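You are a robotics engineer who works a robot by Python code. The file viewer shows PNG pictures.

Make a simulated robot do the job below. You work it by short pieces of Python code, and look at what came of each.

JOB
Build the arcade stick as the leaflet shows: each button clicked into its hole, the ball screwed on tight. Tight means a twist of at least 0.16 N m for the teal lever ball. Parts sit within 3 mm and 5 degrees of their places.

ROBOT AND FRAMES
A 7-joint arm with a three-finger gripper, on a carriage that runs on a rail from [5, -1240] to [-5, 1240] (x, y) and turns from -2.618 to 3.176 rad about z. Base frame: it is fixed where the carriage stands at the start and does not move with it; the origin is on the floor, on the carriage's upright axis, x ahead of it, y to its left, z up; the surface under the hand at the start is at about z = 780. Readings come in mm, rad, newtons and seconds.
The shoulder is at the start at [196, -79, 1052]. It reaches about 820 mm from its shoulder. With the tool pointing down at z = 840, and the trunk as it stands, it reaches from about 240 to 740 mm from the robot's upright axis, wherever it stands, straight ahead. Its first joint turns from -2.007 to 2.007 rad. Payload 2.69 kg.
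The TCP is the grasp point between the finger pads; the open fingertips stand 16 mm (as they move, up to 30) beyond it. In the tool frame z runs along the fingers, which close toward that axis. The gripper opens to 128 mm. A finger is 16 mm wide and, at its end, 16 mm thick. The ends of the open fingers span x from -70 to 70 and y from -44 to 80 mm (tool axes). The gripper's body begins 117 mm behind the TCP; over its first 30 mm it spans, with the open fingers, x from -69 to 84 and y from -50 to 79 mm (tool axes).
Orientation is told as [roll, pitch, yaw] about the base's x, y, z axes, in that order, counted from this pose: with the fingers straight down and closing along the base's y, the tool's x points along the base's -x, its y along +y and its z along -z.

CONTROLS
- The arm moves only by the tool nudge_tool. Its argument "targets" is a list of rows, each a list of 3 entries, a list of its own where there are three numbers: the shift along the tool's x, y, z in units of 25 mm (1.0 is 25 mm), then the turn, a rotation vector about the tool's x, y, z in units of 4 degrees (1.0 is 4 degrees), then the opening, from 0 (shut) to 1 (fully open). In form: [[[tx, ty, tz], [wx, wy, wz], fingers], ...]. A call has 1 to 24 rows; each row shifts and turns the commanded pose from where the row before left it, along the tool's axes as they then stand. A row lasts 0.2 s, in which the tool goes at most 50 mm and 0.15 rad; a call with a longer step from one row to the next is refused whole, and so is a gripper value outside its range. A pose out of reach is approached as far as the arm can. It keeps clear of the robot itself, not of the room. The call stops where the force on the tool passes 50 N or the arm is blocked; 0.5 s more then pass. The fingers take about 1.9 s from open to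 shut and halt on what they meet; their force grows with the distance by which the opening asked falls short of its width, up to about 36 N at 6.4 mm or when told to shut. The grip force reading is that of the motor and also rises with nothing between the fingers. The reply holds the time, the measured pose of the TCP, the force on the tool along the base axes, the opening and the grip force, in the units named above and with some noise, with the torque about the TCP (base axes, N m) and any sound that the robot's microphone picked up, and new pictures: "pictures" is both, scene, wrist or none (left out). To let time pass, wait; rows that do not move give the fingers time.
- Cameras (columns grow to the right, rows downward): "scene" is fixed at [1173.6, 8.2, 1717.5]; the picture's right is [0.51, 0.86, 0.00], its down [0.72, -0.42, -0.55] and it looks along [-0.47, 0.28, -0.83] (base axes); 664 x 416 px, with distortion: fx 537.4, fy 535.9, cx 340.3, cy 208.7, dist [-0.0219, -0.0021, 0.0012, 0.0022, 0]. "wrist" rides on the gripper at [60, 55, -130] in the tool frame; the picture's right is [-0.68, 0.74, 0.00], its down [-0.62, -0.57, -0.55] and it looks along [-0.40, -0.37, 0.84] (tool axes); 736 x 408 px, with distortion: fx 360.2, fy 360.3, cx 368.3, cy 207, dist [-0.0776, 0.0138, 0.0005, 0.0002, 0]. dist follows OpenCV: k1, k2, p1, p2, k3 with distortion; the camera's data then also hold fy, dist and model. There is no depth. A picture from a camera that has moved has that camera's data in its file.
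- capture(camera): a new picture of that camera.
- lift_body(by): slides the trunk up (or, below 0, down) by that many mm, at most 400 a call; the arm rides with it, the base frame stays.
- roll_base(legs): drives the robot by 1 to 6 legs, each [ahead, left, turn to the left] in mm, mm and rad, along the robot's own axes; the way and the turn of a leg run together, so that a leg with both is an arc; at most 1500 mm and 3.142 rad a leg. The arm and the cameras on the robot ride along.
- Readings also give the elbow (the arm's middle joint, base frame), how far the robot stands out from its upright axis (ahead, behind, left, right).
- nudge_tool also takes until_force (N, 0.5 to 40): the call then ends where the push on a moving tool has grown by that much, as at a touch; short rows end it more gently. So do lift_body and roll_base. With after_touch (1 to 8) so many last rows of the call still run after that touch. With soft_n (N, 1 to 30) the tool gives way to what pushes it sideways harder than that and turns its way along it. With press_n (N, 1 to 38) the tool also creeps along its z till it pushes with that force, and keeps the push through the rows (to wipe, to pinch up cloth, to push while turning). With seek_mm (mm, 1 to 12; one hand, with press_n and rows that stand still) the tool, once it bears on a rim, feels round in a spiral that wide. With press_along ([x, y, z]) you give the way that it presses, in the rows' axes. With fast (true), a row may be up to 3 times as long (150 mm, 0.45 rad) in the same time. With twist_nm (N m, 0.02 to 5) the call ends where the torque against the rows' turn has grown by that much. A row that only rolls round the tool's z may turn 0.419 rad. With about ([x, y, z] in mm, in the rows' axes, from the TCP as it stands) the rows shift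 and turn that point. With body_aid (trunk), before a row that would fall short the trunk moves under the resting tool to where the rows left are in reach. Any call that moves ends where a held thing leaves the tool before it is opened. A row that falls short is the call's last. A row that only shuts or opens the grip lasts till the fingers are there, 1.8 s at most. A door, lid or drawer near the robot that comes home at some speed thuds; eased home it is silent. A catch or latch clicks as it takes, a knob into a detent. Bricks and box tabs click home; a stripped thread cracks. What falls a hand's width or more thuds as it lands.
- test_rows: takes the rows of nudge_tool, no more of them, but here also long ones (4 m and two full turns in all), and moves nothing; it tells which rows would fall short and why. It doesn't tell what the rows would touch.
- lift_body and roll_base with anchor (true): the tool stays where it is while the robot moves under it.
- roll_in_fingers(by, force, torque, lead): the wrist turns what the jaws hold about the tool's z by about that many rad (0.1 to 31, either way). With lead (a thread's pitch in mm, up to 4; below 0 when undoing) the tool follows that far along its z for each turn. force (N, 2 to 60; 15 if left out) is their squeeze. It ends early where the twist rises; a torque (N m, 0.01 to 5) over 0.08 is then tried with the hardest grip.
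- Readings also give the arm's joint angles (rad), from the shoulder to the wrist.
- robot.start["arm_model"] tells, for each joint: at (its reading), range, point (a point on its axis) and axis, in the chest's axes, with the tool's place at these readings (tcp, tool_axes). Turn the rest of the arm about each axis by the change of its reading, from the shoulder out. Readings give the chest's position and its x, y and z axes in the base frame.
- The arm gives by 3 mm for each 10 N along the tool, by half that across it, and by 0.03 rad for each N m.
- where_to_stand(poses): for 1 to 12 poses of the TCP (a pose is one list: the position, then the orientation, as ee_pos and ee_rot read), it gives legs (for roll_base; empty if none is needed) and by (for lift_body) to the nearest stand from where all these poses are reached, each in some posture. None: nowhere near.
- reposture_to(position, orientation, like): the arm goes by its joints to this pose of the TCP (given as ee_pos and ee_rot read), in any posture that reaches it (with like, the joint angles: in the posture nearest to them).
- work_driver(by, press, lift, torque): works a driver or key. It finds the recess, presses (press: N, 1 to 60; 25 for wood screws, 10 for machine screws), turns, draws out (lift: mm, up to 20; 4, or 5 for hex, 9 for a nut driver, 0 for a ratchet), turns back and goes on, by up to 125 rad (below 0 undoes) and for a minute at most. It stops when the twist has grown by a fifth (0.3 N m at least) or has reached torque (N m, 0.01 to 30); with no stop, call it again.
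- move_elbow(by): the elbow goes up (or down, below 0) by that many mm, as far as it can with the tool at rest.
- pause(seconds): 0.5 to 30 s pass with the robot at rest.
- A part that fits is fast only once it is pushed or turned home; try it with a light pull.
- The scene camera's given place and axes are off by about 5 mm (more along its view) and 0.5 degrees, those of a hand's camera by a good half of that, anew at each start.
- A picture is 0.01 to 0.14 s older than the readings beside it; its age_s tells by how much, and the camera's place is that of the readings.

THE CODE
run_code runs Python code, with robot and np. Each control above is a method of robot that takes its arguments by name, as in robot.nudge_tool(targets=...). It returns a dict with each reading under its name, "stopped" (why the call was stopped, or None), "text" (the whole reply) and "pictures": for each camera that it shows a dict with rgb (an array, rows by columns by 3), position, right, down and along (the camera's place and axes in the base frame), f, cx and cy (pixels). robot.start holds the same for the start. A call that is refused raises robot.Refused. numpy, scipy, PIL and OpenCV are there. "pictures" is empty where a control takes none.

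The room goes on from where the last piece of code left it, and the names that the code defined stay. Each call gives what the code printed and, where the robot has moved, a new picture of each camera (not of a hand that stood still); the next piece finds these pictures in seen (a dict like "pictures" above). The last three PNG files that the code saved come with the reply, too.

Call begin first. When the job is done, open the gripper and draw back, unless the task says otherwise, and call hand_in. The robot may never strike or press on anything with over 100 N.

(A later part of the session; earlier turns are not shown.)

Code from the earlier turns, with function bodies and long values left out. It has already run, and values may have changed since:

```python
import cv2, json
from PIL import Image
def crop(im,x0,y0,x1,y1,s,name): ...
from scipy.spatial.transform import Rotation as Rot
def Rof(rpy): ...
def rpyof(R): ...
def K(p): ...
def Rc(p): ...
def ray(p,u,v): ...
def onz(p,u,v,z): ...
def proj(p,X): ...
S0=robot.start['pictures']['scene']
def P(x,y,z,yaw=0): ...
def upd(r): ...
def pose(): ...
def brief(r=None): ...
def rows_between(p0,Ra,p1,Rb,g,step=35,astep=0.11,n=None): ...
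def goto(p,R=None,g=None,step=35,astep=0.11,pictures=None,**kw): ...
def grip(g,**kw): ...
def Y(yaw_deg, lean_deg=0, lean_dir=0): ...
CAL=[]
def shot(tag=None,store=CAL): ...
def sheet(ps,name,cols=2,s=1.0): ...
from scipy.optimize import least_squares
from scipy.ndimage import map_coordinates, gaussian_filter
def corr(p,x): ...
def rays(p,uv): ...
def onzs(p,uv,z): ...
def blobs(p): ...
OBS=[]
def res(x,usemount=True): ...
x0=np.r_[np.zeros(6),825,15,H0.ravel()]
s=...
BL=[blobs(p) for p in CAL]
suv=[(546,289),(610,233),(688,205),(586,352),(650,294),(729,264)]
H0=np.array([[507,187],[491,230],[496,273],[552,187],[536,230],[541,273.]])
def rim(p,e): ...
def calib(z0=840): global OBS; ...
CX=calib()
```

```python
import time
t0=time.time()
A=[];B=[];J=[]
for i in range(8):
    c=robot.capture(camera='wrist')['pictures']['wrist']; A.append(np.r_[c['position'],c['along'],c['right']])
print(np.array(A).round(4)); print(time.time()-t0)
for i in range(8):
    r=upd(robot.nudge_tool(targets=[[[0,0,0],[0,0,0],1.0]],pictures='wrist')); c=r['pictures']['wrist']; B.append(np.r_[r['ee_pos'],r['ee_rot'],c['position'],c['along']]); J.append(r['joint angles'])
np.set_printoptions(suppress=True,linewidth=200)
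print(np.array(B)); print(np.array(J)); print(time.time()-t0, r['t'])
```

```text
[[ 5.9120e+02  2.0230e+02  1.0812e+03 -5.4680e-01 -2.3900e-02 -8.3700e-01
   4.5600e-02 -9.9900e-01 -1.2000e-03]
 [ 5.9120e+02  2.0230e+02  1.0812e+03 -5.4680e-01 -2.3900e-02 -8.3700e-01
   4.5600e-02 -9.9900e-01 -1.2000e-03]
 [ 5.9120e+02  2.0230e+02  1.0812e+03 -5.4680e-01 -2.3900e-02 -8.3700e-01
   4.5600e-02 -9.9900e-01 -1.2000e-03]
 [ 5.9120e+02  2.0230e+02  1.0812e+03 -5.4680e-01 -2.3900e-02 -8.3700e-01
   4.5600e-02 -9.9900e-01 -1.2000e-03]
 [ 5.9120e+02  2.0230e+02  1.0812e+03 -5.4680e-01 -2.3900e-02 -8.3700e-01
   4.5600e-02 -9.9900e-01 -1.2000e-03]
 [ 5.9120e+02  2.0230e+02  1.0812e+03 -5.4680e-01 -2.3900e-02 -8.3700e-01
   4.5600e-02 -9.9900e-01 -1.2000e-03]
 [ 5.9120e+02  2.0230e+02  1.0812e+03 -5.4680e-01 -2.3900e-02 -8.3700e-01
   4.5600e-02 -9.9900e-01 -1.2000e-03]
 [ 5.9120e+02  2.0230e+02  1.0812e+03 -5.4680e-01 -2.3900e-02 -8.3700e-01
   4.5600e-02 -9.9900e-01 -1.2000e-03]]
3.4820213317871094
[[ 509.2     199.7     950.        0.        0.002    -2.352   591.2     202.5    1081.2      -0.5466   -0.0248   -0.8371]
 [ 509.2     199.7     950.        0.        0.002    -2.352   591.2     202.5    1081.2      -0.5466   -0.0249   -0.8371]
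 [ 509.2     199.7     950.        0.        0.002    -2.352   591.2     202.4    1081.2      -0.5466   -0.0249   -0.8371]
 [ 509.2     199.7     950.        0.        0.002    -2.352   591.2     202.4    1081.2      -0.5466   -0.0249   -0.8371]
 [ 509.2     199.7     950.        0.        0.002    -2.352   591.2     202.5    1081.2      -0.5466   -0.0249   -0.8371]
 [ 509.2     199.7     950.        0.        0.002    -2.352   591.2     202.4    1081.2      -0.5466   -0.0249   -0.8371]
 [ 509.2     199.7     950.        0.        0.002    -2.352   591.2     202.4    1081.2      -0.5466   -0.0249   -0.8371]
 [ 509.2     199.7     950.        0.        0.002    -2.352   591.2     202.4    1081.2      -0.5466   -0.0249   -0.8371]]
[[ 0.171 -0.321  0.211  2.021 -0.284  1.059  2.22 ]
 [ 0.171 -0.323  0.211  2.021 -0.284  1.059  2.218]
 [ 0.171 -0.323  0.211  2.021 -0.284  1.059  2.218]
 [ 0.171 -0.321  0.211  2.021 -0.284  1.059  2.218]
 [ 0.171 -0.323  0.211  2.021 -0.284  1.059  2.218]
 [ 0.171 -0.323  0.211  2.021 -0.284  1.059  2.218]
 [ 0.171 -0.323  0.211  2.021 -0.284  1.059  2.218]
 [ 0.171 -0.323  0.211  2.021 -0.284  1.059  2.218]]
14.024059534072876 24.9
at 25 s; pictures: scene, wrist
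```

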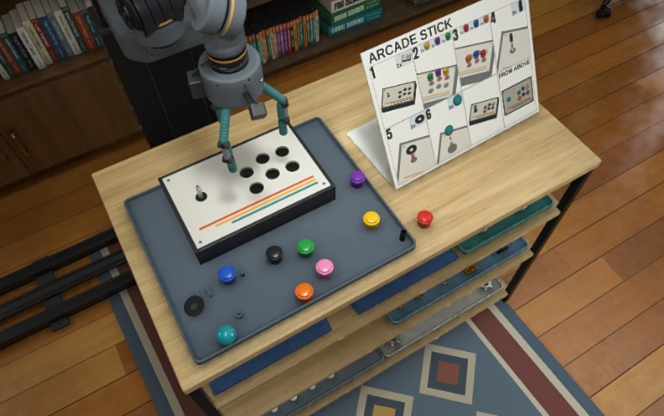

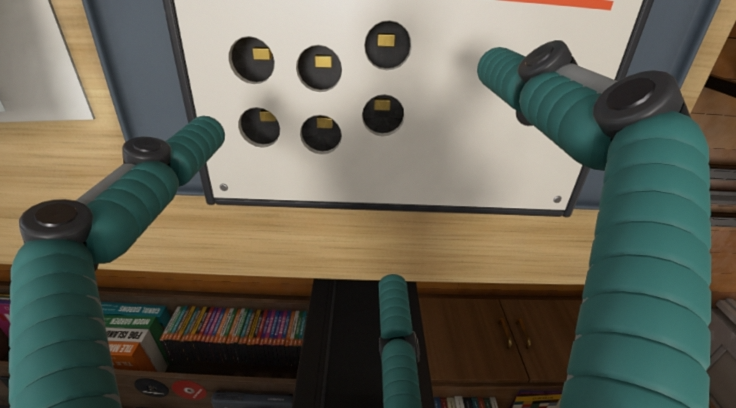

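```python
B=[]
for i in range(8):
    d=[0.4,0,0] if i%2==0 else [-0.4,0,0]
    r=upd(robot.nudge_tool(targets=[[d,[0,0,0],1.0],[[0,0,0],[0,0,0],1.0]],pictures='wrist')); c=r['pictures']['wrist']
    es=[e for e in blobs(c) if np.linalg.norm(np.array(e[0])-[320,67])<35]
    cen=cv2.fitEllipse(rim(c,es[0]).astype(np.float32))[0]
    B.append(np.r_[r['ee_pos'],r['ee_rot'],c['position'],c['along'],cen])
B=np.array(B); print(B[::2].round(4)); print(B[1::2].round(4))
```

```text
[[ 517.2     205.4     949.7      -0.001     0.002    -2.353   598.2     209.6    1079.9      -0.547    -0.0251   -0.8368  328.7577   79.6633]
 [ 518.1     206.5     949.1      -0.001     0.002    -2.35    598.2     208.9    1080.6      -0.5461   -0.0252   -0.8374  328.2447   79.5769]
 [ 516.3     207.      949.6      -0.001     0.002    -2.35    597.9     209.3    1080.9      -0.5467   -0.0251   -0.8369  329.4626   77.4255]
 [ 518.2     206.1     948.3      -0.001     0.002    -2.35    598.      209.7    1080.3      -0.5472   -0.0271   -0.8366  328.1884   78.6164]]
[[ 511.7     200.2     949.6      -0.001     0.002    -2.35    591.3     201.9    1080.5      -0.5458   -0.0259   -0.8375  318.0894   68.5887]
 [ 509.6     197.8     949.8      -0.001     0.003    -2.35    590.      201.8    1080.6      -0.5445   -0.0244   -0.8384  316.9942   66.543 ]
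 [ 509.9     200.1     950.       -0.001     0.002    -2.35    590.1     203.     1080.2      -0.5473   -0.0253   -0.8365  318.3301   66.2047]
 [ 509.7     198.3     950.8       0.003     0.005    -2.352   590.2     201.7    1082.5      -0.5444   -0.0232   -0.8385  316.5914   65.7552]]
at 30 s; pictures: scene, wrist
```

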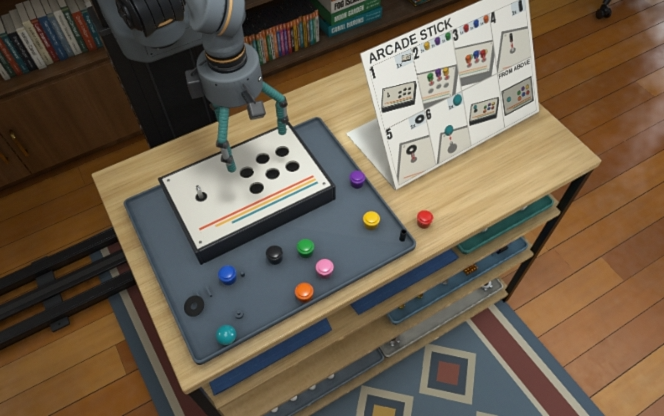

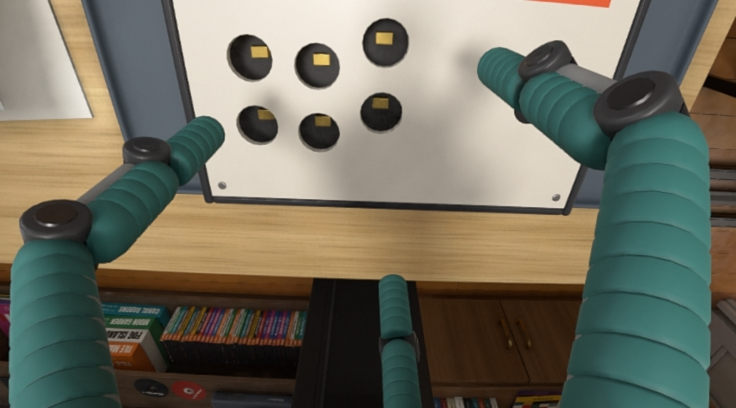

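```python
r=upd(robot.lift_body(by=220)); brief()
r=upd(robot.roll_base(legs=[[0,460,0]])); brief()
r=goto([700,655,1130],Y(-137)); brief(); print(r['joint angles'])
LF=[]; p=shot('leaf',LF)
Image.fromarray(p['rgb']).rotate(180).resize((1472,816),Image.BICUBIC).save('a.png')
```

```text
t=33.3 ee_pos=[509.9, 199.5, 1169.8] ee_rot=[0.001, 0.002, -2.352] ft_force=[-0.4, 0.3, 0.2] ft_torque=[-0.02, -0.05, 0.0] finger_gap=128.2 grip_force=0.0 stopped=None 
t=36.2 ee_pos=[508.3, 654.0, 1171.1] ee_rot=[-0.001, 0.004, -2.357] ft_force=[0.5, -0.5, 0.1] ft_torque=[0.05, 0.01, 0.0] finger_gap=128.2 grip_force=0.0 stopped=None 
t=37.9 ee_pos=[700.7, 658.6, 1128.5] ee_rot=[0.0, -0.002, -2.383] ft_force=[-0.4, -0.5, 0.8] ft_torque=[0.02, -0.03, 0.01] finger_gap=128.2 grip_force=0.0 stopped=None {"joints allow a turn about the tool's z of": [1.047, -4.887]}
[0.056, -0.115, 0.953, 0.85, -0.476, 1.602, 1.963]
at 39 s; pictures: scene, wrist, a.png
```

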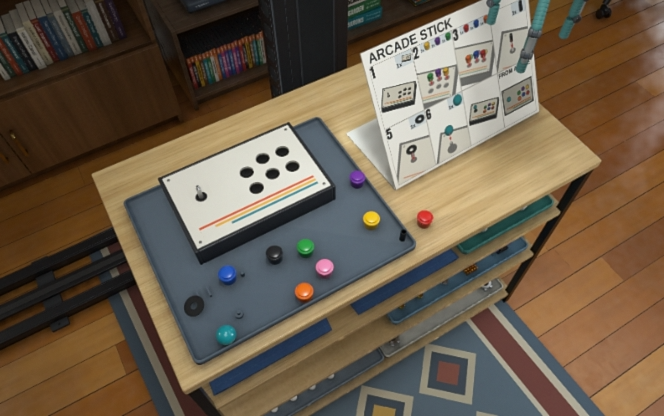

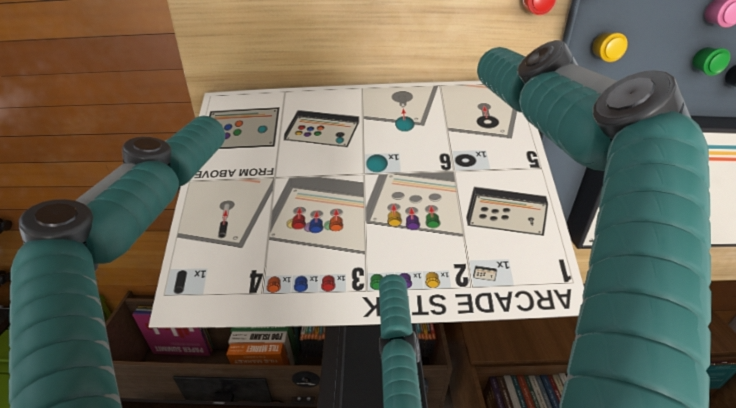

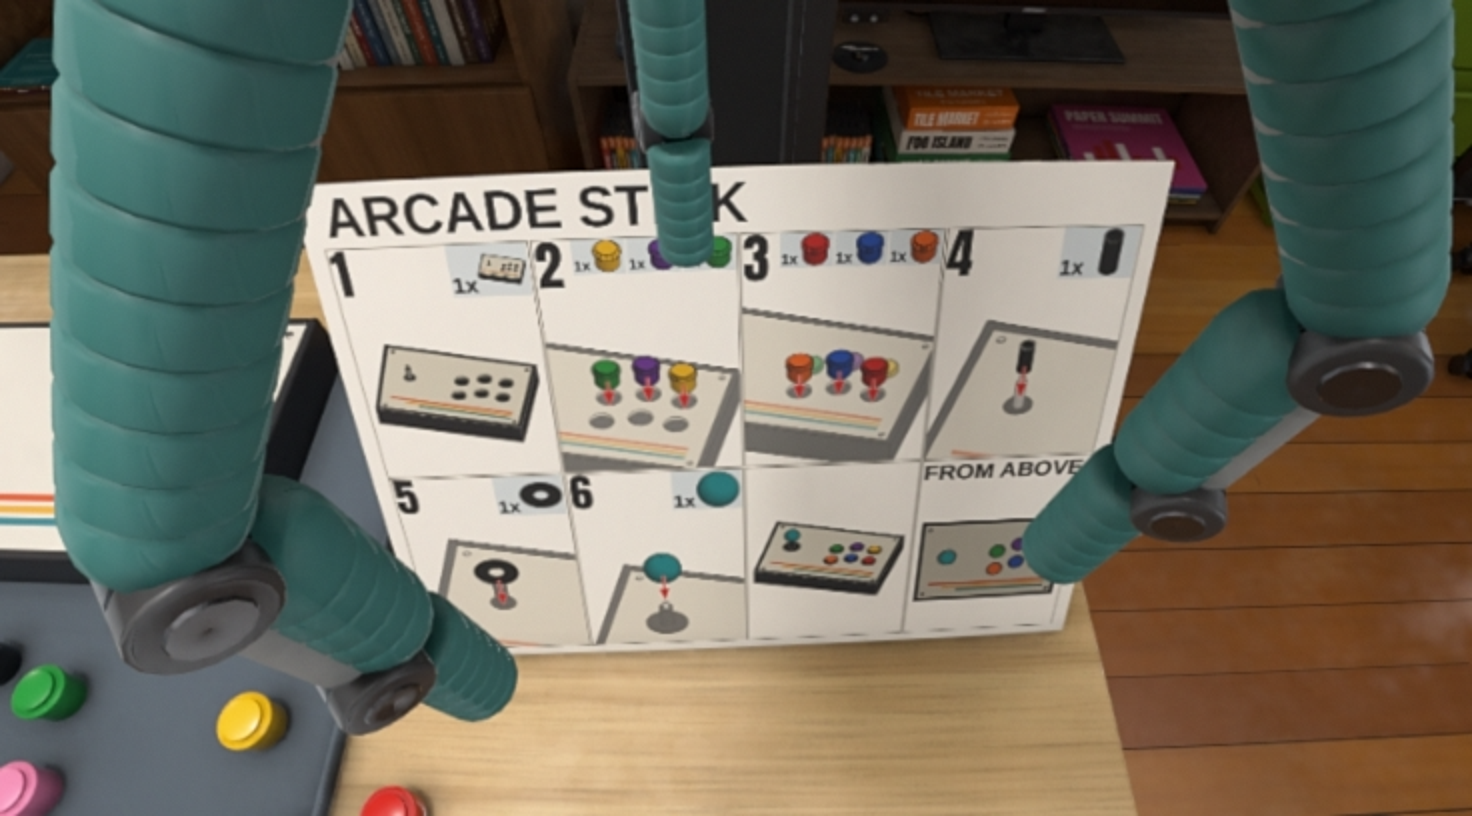

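```python
r=goto([705,650,1040],Y(-137)); brief()
p=shot('leaf',LF)
def rectify(p,name):
    A=np.array([499,445,1031.]);Bq=np.array([655.7,452.6,780]);C=np.array([637.9,870.4,780])
    ex=(C-Bq)/np.linalg.norm(C-Bq); ey=Bq-A; ey-=ex*(ey@ex); ey/=np.linalg.norm(ey)
    u,v=np.meshgrid(np.arange(-20,450,0.3),np.arange(-20,320,0.3))
    X=A+u[...,None]*ex+v[...,None]*ey
    uv=proj(p,X.reshape(-1,3)).reshape(*u.shape,2).astype(np.float32)
    Image.fromarray(cv2.remap(p['rgb'],uv[...,0],uv[...,1],cv2.INTER_CUBIC)).save(name)
rectify(p,'a.png')
r=goto([690,650,1150],Y(-137)); brief()
r=goto([560,650,1170],Y(-137)); brief()
r=upd(robot.roll_base(legs=[[0,-460,0]])); brief()
r=upd(robot.lift_body(by=-220)); brief(); print(r['text'])
```

```text
t=40.1 ee_pos=[703.8, 649.9, 1039.2] ee_rot=[0.001, 0.0, -2.392] ft_force=[0.7, 0.3, -0.3] ft_torque=[0.0, 0.01, 0.02] finger_gap=128.2 grip_force=0.0 stopped=None {"joints allow a turn about the tool's z of": [1.222, -5.061]}
t=41.7 ee_pos=[690.8, 649.2, 1151.9] ee_rot=[0.003, 0.001, -2.392] ft_force=[0.6, 0.4, 0.0] ft_torque=[0.0, 0.0, 0.04] finger_gap=128.2 grip_force=0.0 stopped=None {"joints allow a turn about the tool's z of": [1.047, -4.887]}
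t=42.9 ee_pos=[559.3, 649.0, 1171.8] ee_rot=[0.001, 0.001, -2.392] ft_force=[0.3, 0.8, -0.1] ft_torque=[-0.01, 0.04, -0.01] finger_gap=128.2 grip_force=0.1 stopped=None {"joints allow a turn about the tool's z of": [0.873, -5.236]}
t=46.0 ee_pos=[561.8, 179.7, 1169.3] ee_rot=[-0.004, -0.007, -2.399] ft_force=[0.8, -0.1, -0.3] ft_torque=[0.04, 0.0, -0.02] finger_gap=128.2 grip_force=0.0 stopped=None 
t=49.3 ee_pos=[560.8, 179.9, 951.3] ee_rot=[-0.003, -0.007, -2.399] ft_force=[0.4, -0.3, 0.0] ft_torque=[-0.01, 0.02, 0.03] finger_gap=128.2 grip_force=0.0 stopped=None 
t: 49.3
ee_pos: [560.8, 179.9, 951.3]
ee_rot: [-0.003, -0.007, -2.399]
ft_force: [0.4, -0.3, 0.0]
ft_torque: [-0.01, 0.02, 0.03]
finger_gap: 128.2
grip_force: 0.0
joint angles: [0.171, -0.278, 0.367, 1.773, -0.325, 1.183, 2.171]
elbow: [349.8, 162.7, 1326.9]
trunk travel left (down, up): [-686.0, 304.0]
robot x, y, heading: [-2.1, 175.0, -0.007]
stands out: [668.0, 219.0, 1277.0, 1626.0]
chest position: [-1.8, 174.9, 1071.2]
chest axes: [[1.0, -0.0088, 0.0], [0.0088, 1.0, 0.0], [0.0, 0.0, 1.0]]
at 49 s; pictures: scene, wrist, a.png
```

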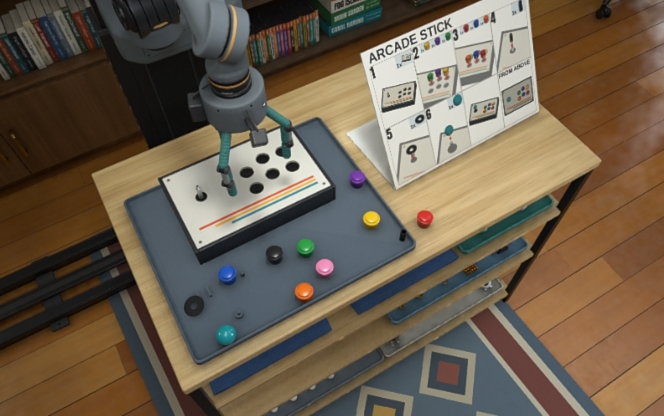

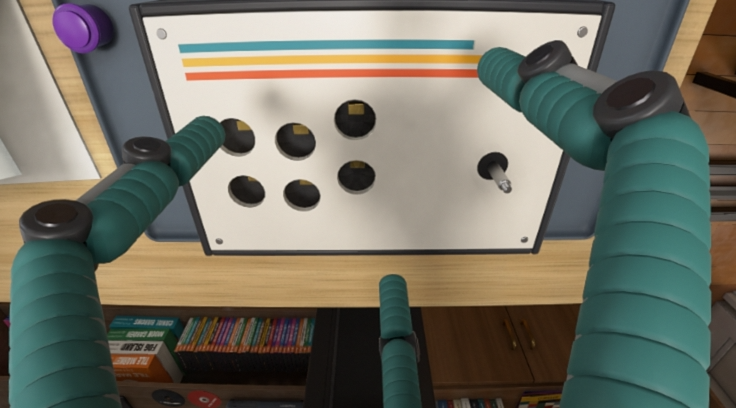

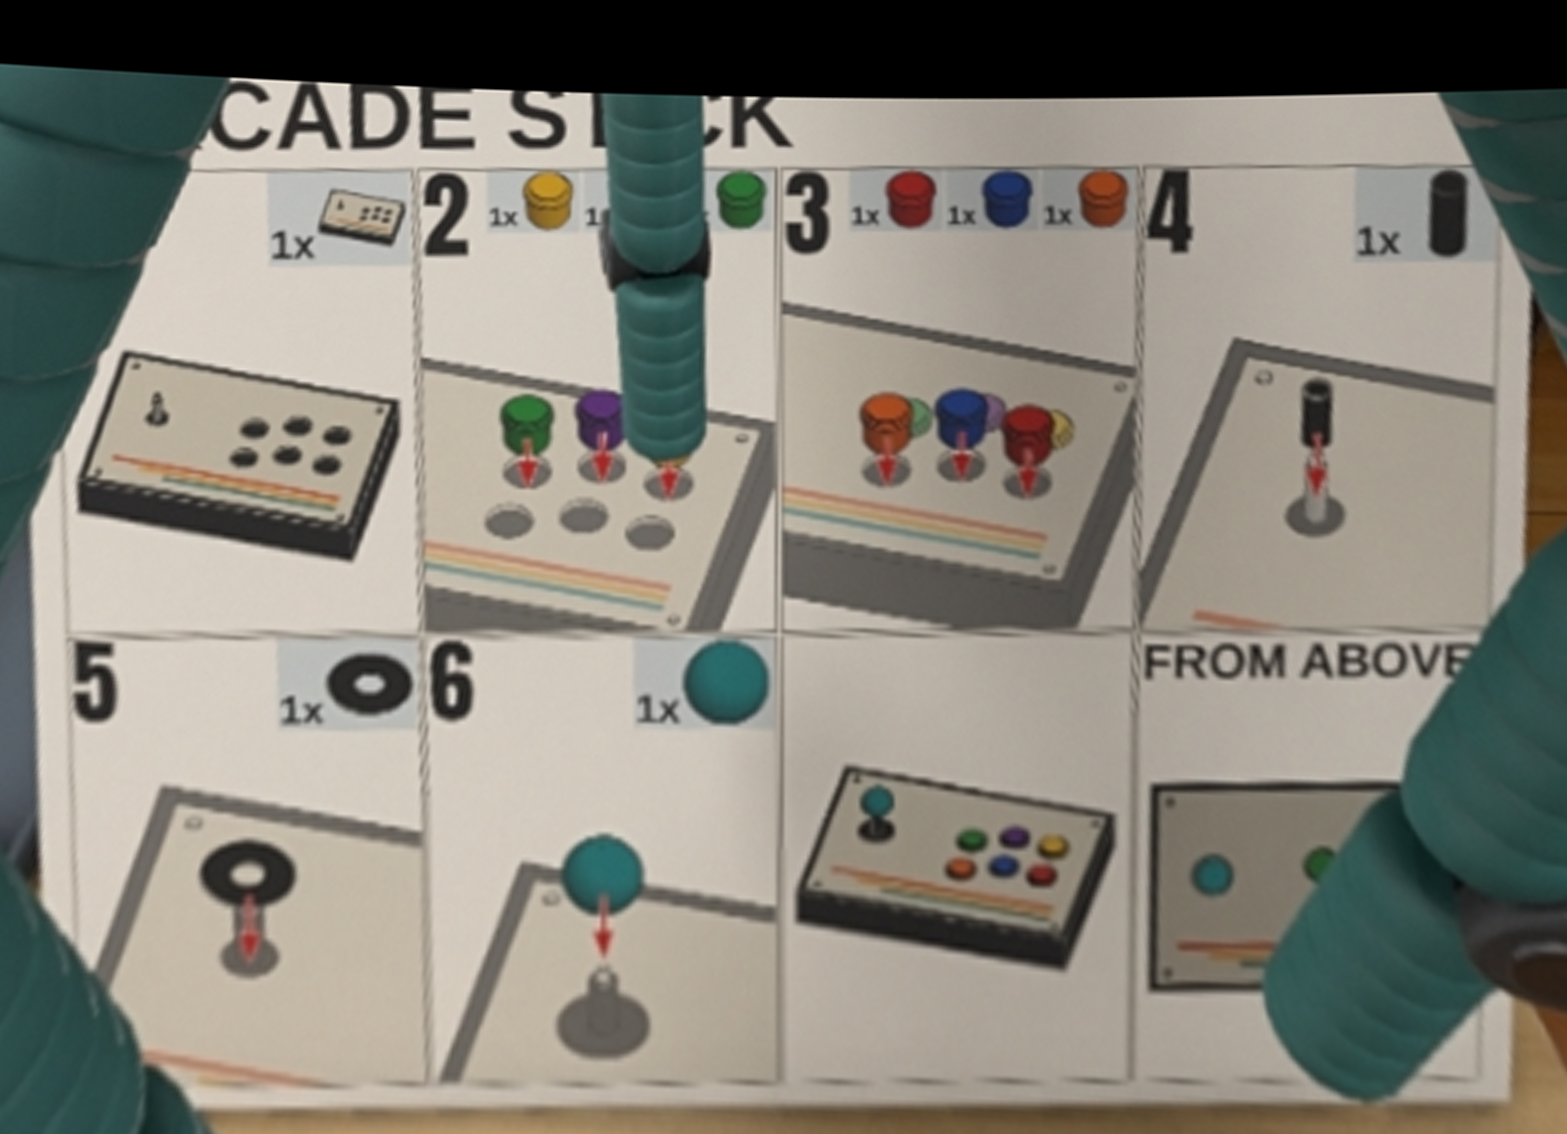

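```python
r=goto([560,180,960],Y(0))
FG=[];SC=[]
for g in [0.6,0.4,0.26,0.1,0.0]:
    grip(g); p=shot(g,FG); brief(); SC.append(robot.capture(camera='scene')['pictures']['scene'])
sheet(FG,'a.png')
sheet([np.array(Image.fromarray(s['rgb']).crop((180,60,320,220)).resize((490,560),Image.BICUBIC)) for s in SC],'b.png',cols=3)
```

```text
t=55.7 ee_pos=[561.3, 180.6, 958.8] ee_rot=[0.001, -0.001, 0.003] ft_force=[0.1, 0.4, 0.7] ft_torque=[0.02, 0.01, -0.01] finger_gap=76.7 grip_force=0.0 stopped=None {'mean force': [-0.02, 0.18, -0.1], "joints allow a turn about the tool's z of": [3.316, -2.793]}
t=56.8 ee_pos=[561.3, 180.6, 958.8] ee_rot=[0.001, -0.001, 0.003] ft_force=[0.0, 0.0, -0.4] ft_torque=[-0.02, 0.01, 0.0] finger_gap=51.6 grip_force=0.1 stopped=None {'mean force': [-0.55, 0.1, -0.36], "joints allow a turn about the tool's z of": [3.316, -2.793]}
t=57.9 ee_pos=[561.3, 180.6, 958.8] ee_rot=[0.001, -0.001, 0.003] ft_force=[-0.2, -0.5, -1.2] ft_torque=[0.0, 0.0, 0.01] finger_gap=33.5 grip_force=0.0 stopped=None {'mean force': [0.05, -0.42, -0.05], "joints allow a turn about the tool's z of": [3.316, -2.793]}
t=59.0 ee_pos=[561.3, 180.6, 958.8] ee_rot=[0.001, -0.001, 0.003] ft_force=[-0.2, 0.2, 0.3] ft_torque=[0.0, 0.01, -0.01] finger_gap=12.6 grip_force=0.2 stopped=None {'mean force': [0.28, -0.35, 0.02], "joints allow a turn about the tool's z of": [3.316, -2.793]}
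t=60.1 ee_pos=[561.3, 180.6, 958.8] ee_rot=[0.001, -0.001, 0.003] ft_force=[0.3, 0.1, -0.3] ft_torque=[0.03, -0.01, 0.0] finger_gap=2.3 grip_force=35.6 stopped=None {'mean force': [-0.15, 0.04, -0.12], "joints allow a turn about the tool's z of": [3.316, -2.793]}
at 60 s; pictures: scene, wrist, a.png, b.png
```

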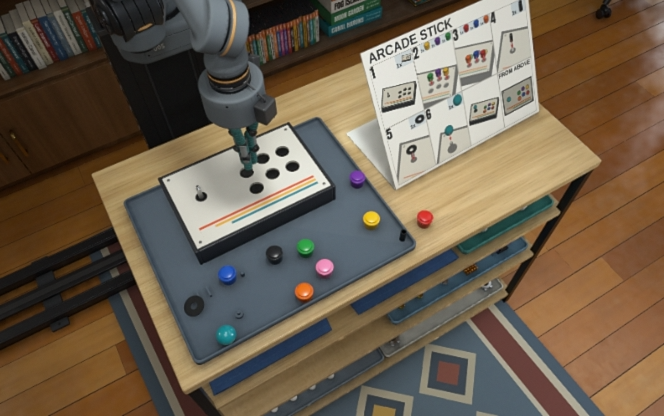

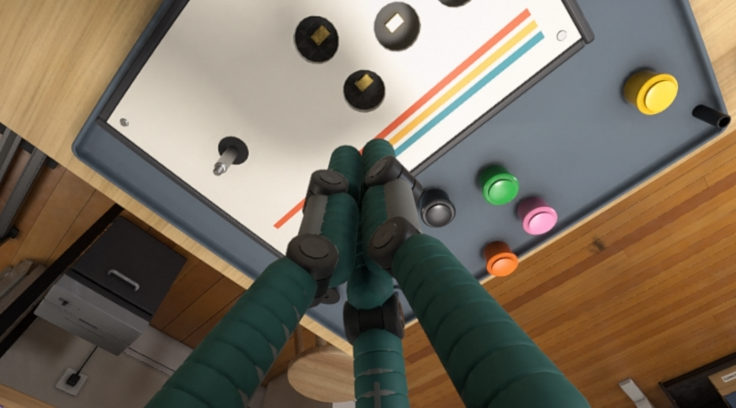

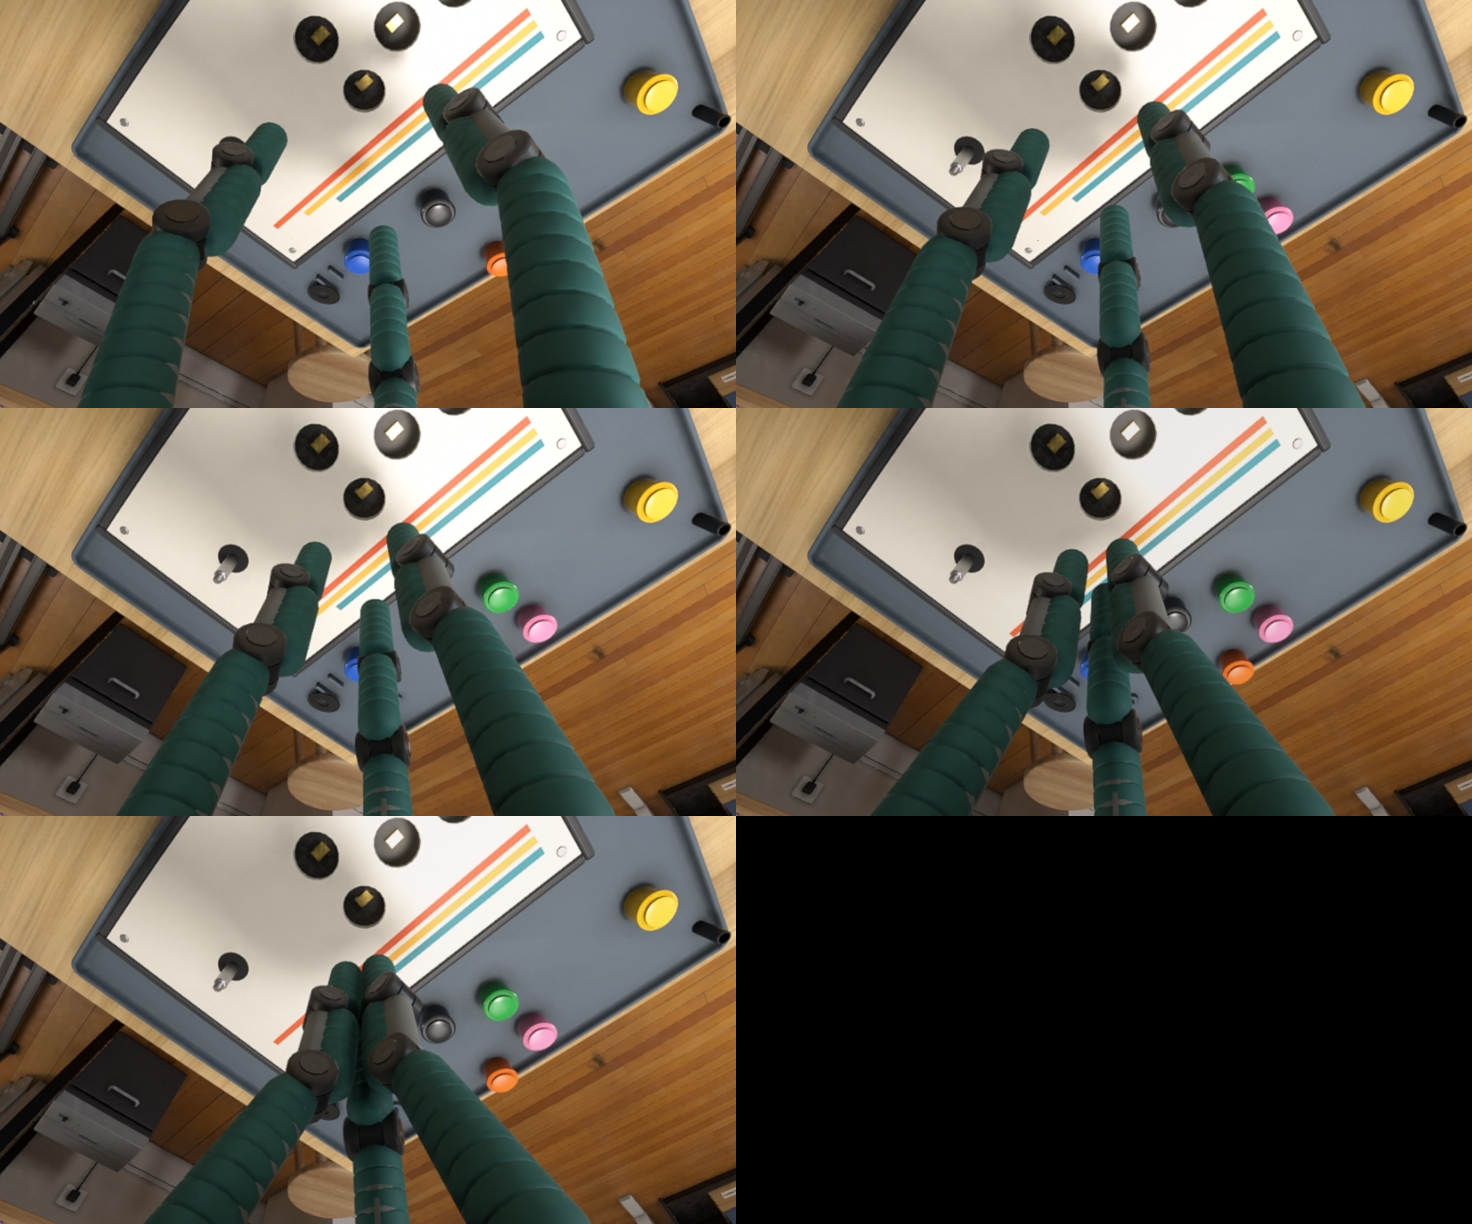

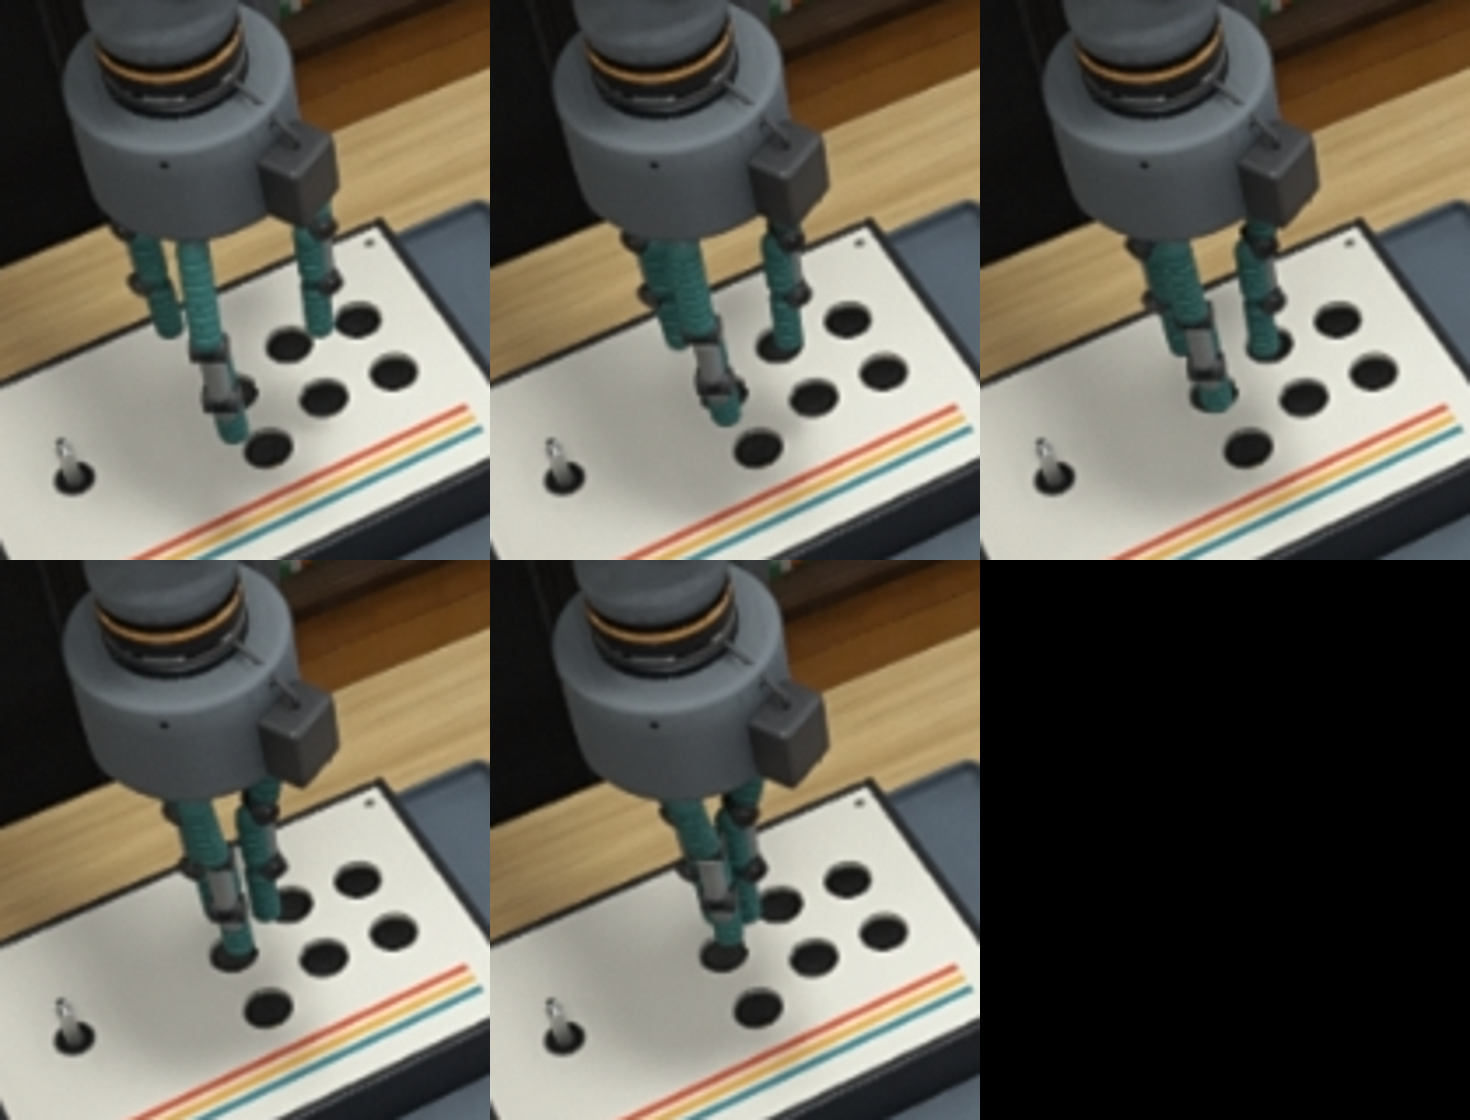

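```python
grip(1.0)
SV=[]
for pos,yaw in [([690,200,915],0),([690,200,915],45),([680,280,915],90),([690,300,915],130),([680,150,915],-45),([680,40,915],-45),([690,20,915],0),([690,20,915],45)]:
    r=goto(pos,Y(yaw)); p=shot((pos,yaw),SV); brief()
sheet(SV[:4],'a.png'); sheet(SV[4:],'b.png')
```

```text
t=63.7 ee_pos=[691.0, 200.5, 915.2] ee_rot=[0.0, 0.002, 0.002] ft_force=[0.7, 0.1, -0.2] ft_torque=[0.02, 0.03, 0.01] finger_gap=128.2 grip_force=0.1 stopped=None {'mean force': [-0.23, 0.09, 0.54], "joints allow a turn about the tool's z of": [3.84, -2.618]}
t=66.0 ee_pos=[690.2, 199.0, 916.3] ee_rot=[0.001, -0.004, 0.785] ft_force=[0.2, 0.4, -0.1] ft_torque=[0.03, -0.02, -0.01] finger_gap=128.2 grip_force=0.0 stopped=None {'mean force': [-0.48, -0.17, -0.26], "joints allow a turn about the tool's z of": [4.189, -1.745]}
t=68.3 ee_pos=[679.5, 280.9, 915.1] ee_rot=[0.0, 0.007, 1.57] ft_force=[-0.7, -0.6, 0.4] ft_torque=[-0.02, -0.01, -0.01] finger_gap=128.2 grip_force=0.0 stopped=None {'mean force': [-0.33, -0.11, -0.01], "joints allow a turn about the tool's z of": [4.887, -1.222]}
t=70.5 ee_pos=[689.8, 300.6, 912.2] ee_rot=[-0.002, 0.003, 2.268] ft_force=[-0.3, 0.5, 0.6] ft_torque=[-0.04, -0.01, 0.02] finger_gap=128.2 grip_force=0.0 stopped=None {'mean force': [0.21, -0.04, -0.42], "joints allow a turn about the tool's z of": [5.585, -0.524]}
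t=77.2 ee_pos=[679.7, 149.3, 915.2] ee_rot=[0.006, 0.007, -0.79] ft_force=[-0.1, -0.3, 0.4] ft_torque=[-0.01, -0.01, -0.04] finger_gap=128.2 grip_force=0.1 stopped=None {'mean force': [0.05, 0.88, 0.49], "joints allow a turn about the tool's z of": [2.967, -3.316]}
t=78.8 ee_pos=[682.6, 40.0, 916.9] ee_rot=[-0.006, -0.008, -0.786] ft_force=[0.1, -0.3, -0.5] ft_torque=[0.0, 0.0, -0.01] finger_gap=128.2 grip_force=0.1 stopped=None {'mean force': [-0.19, 0.11, -0.23], "joints allow a turn about the tool's z of": [3.316, -3.142]}
t=81.1 ee_pos=[688.6, 20.6, 915.1] ee_rot=[0.0, 0.002, 0.008] ft_force=[0.6, 0.2, 0.9] ft_torque=[-0.02, 0.0, -0.02] finger_gap=128.2 grip_force=0.2 stopped=None {'mean force': [-0.17, 0.28, -0.38], "joints allow a turn about the tool's z of": [4.014, -2.269]}
t=83.3 ee_pos=[689.3, 20.1, 914.4] ee_rot=[-0.001, -0.002, 0.781] ft_force=[0.3, -0.1, -0.4] ft_torque=[0.04, -0.02, 0.01] finger_gap=128.2 grip_force=0.0 stopped=None {'mean force': [0.03, -0.23, -0.09], "joints allow a turn about the tool's z of": [4.887, -1.396]}
at 83 s; pictures: scene, wrist, a.png, b.png
```

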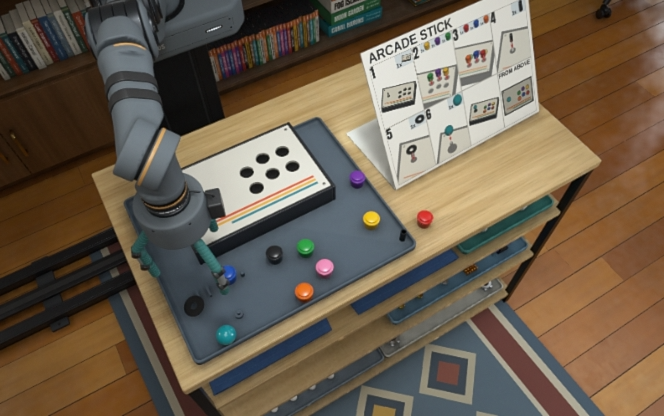

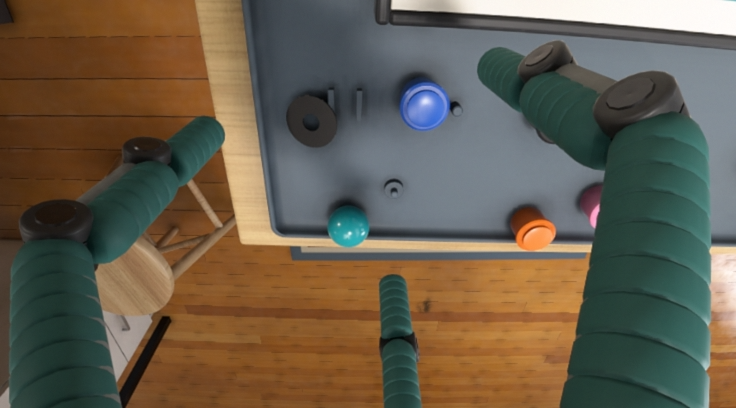

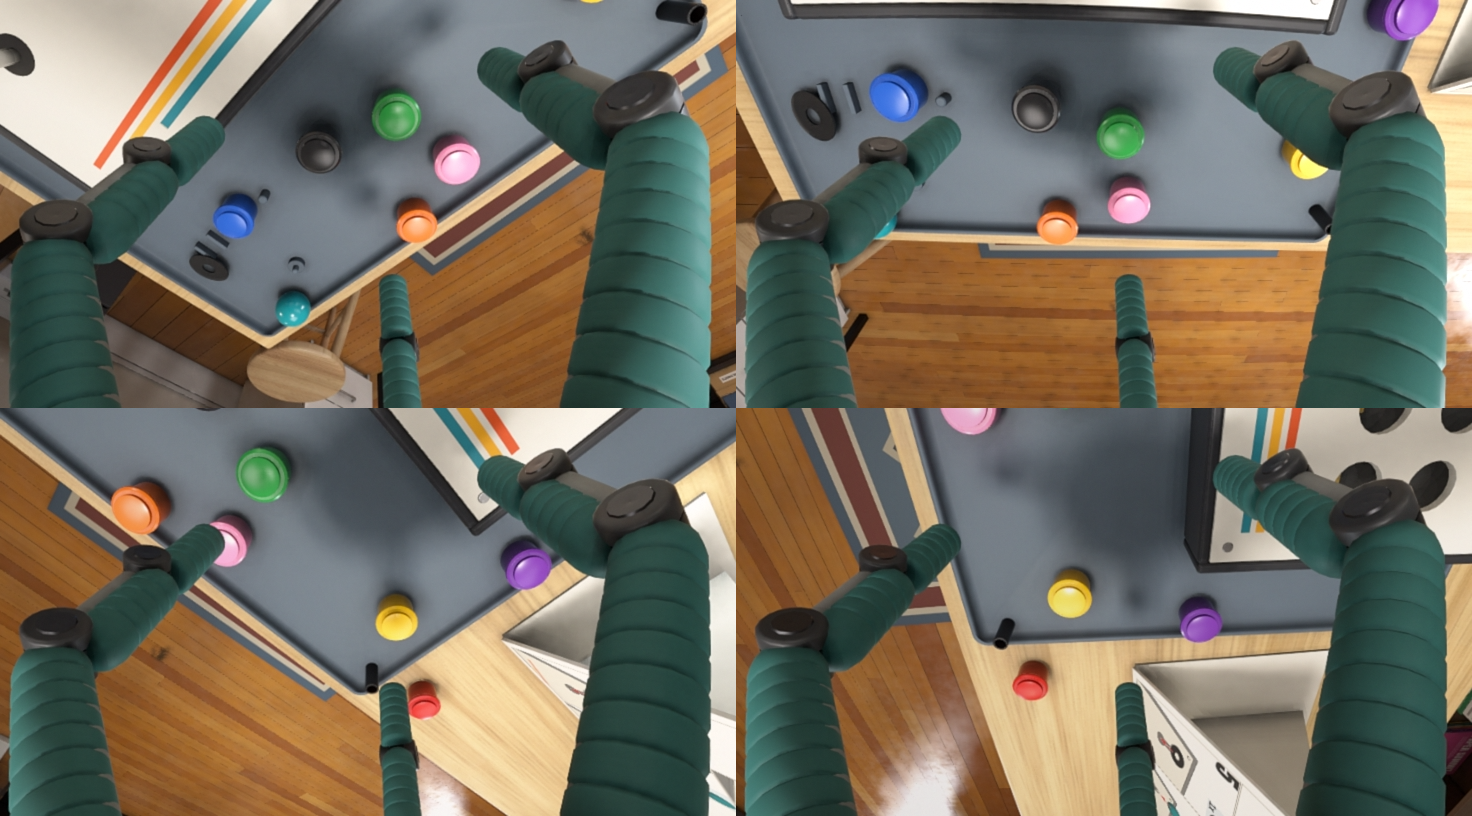

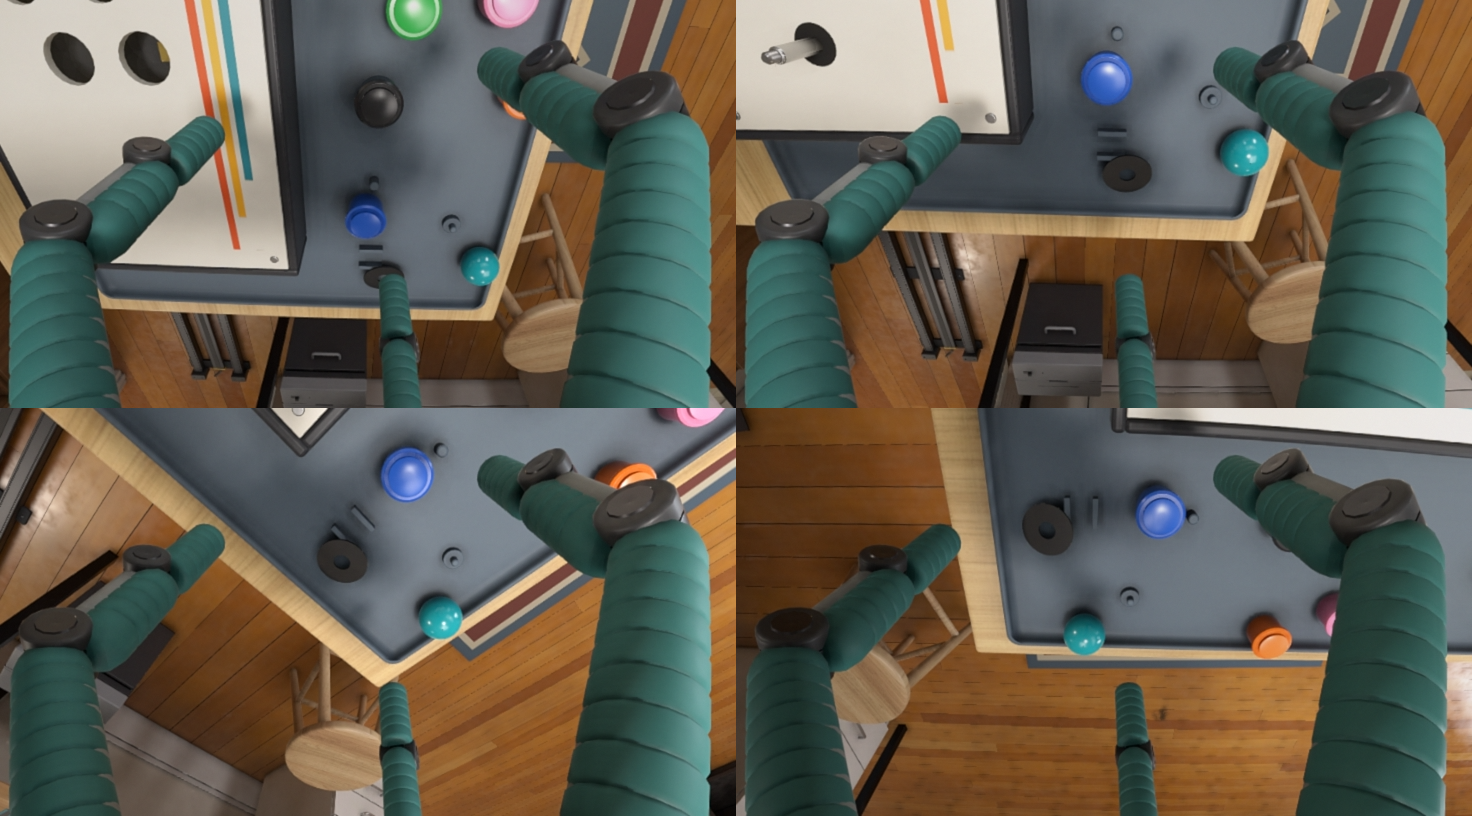

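```python
def cr(p,X,half=45,s=5):
    u,v=proj(corr(p,CX[:6]) if p['rgb'].shape[1]==736 else p,X)[0]
    im=Image.fromarray(p['rgb']).crop((int(u-half),int(v-half),int(u-half)+2*half,int(v-half)+2*half)).resize((2*half*s,2*half*s),Image.BICUBIC)
    return np.array(im)
def gam(im,g=0.6): return (255*(im/255.)**g).astype(np.uint8)
sheet([gam(cr(SV[i],[690,-22,787],40,6)) for i in (0,1,4,5,6,7)],'a.png',cols=3)
sheet([gam(cr(SV[i],[780,3,800],40,6),.8) for i in (0,4,5,6,7)]+[gam(cr(S0,[780,3,800],20,12),.8)],'b.png',cols=3)
sheet([gam(cr(SV[2],[770,389,795],30,8)),gam(cr(SV[3],[770,389,795],30,8)),gam(cr(SV[0],[770,389,795],30,8)),cr(SV[3],[760,447,800],30,8),cr(SV[4],[675,54,800],30,8),cr(SV[7],[779,163,800],30,8)],'c.png',cols=3)
```

```text
at 83 s; pictures: a.png, b.png, c.png
```

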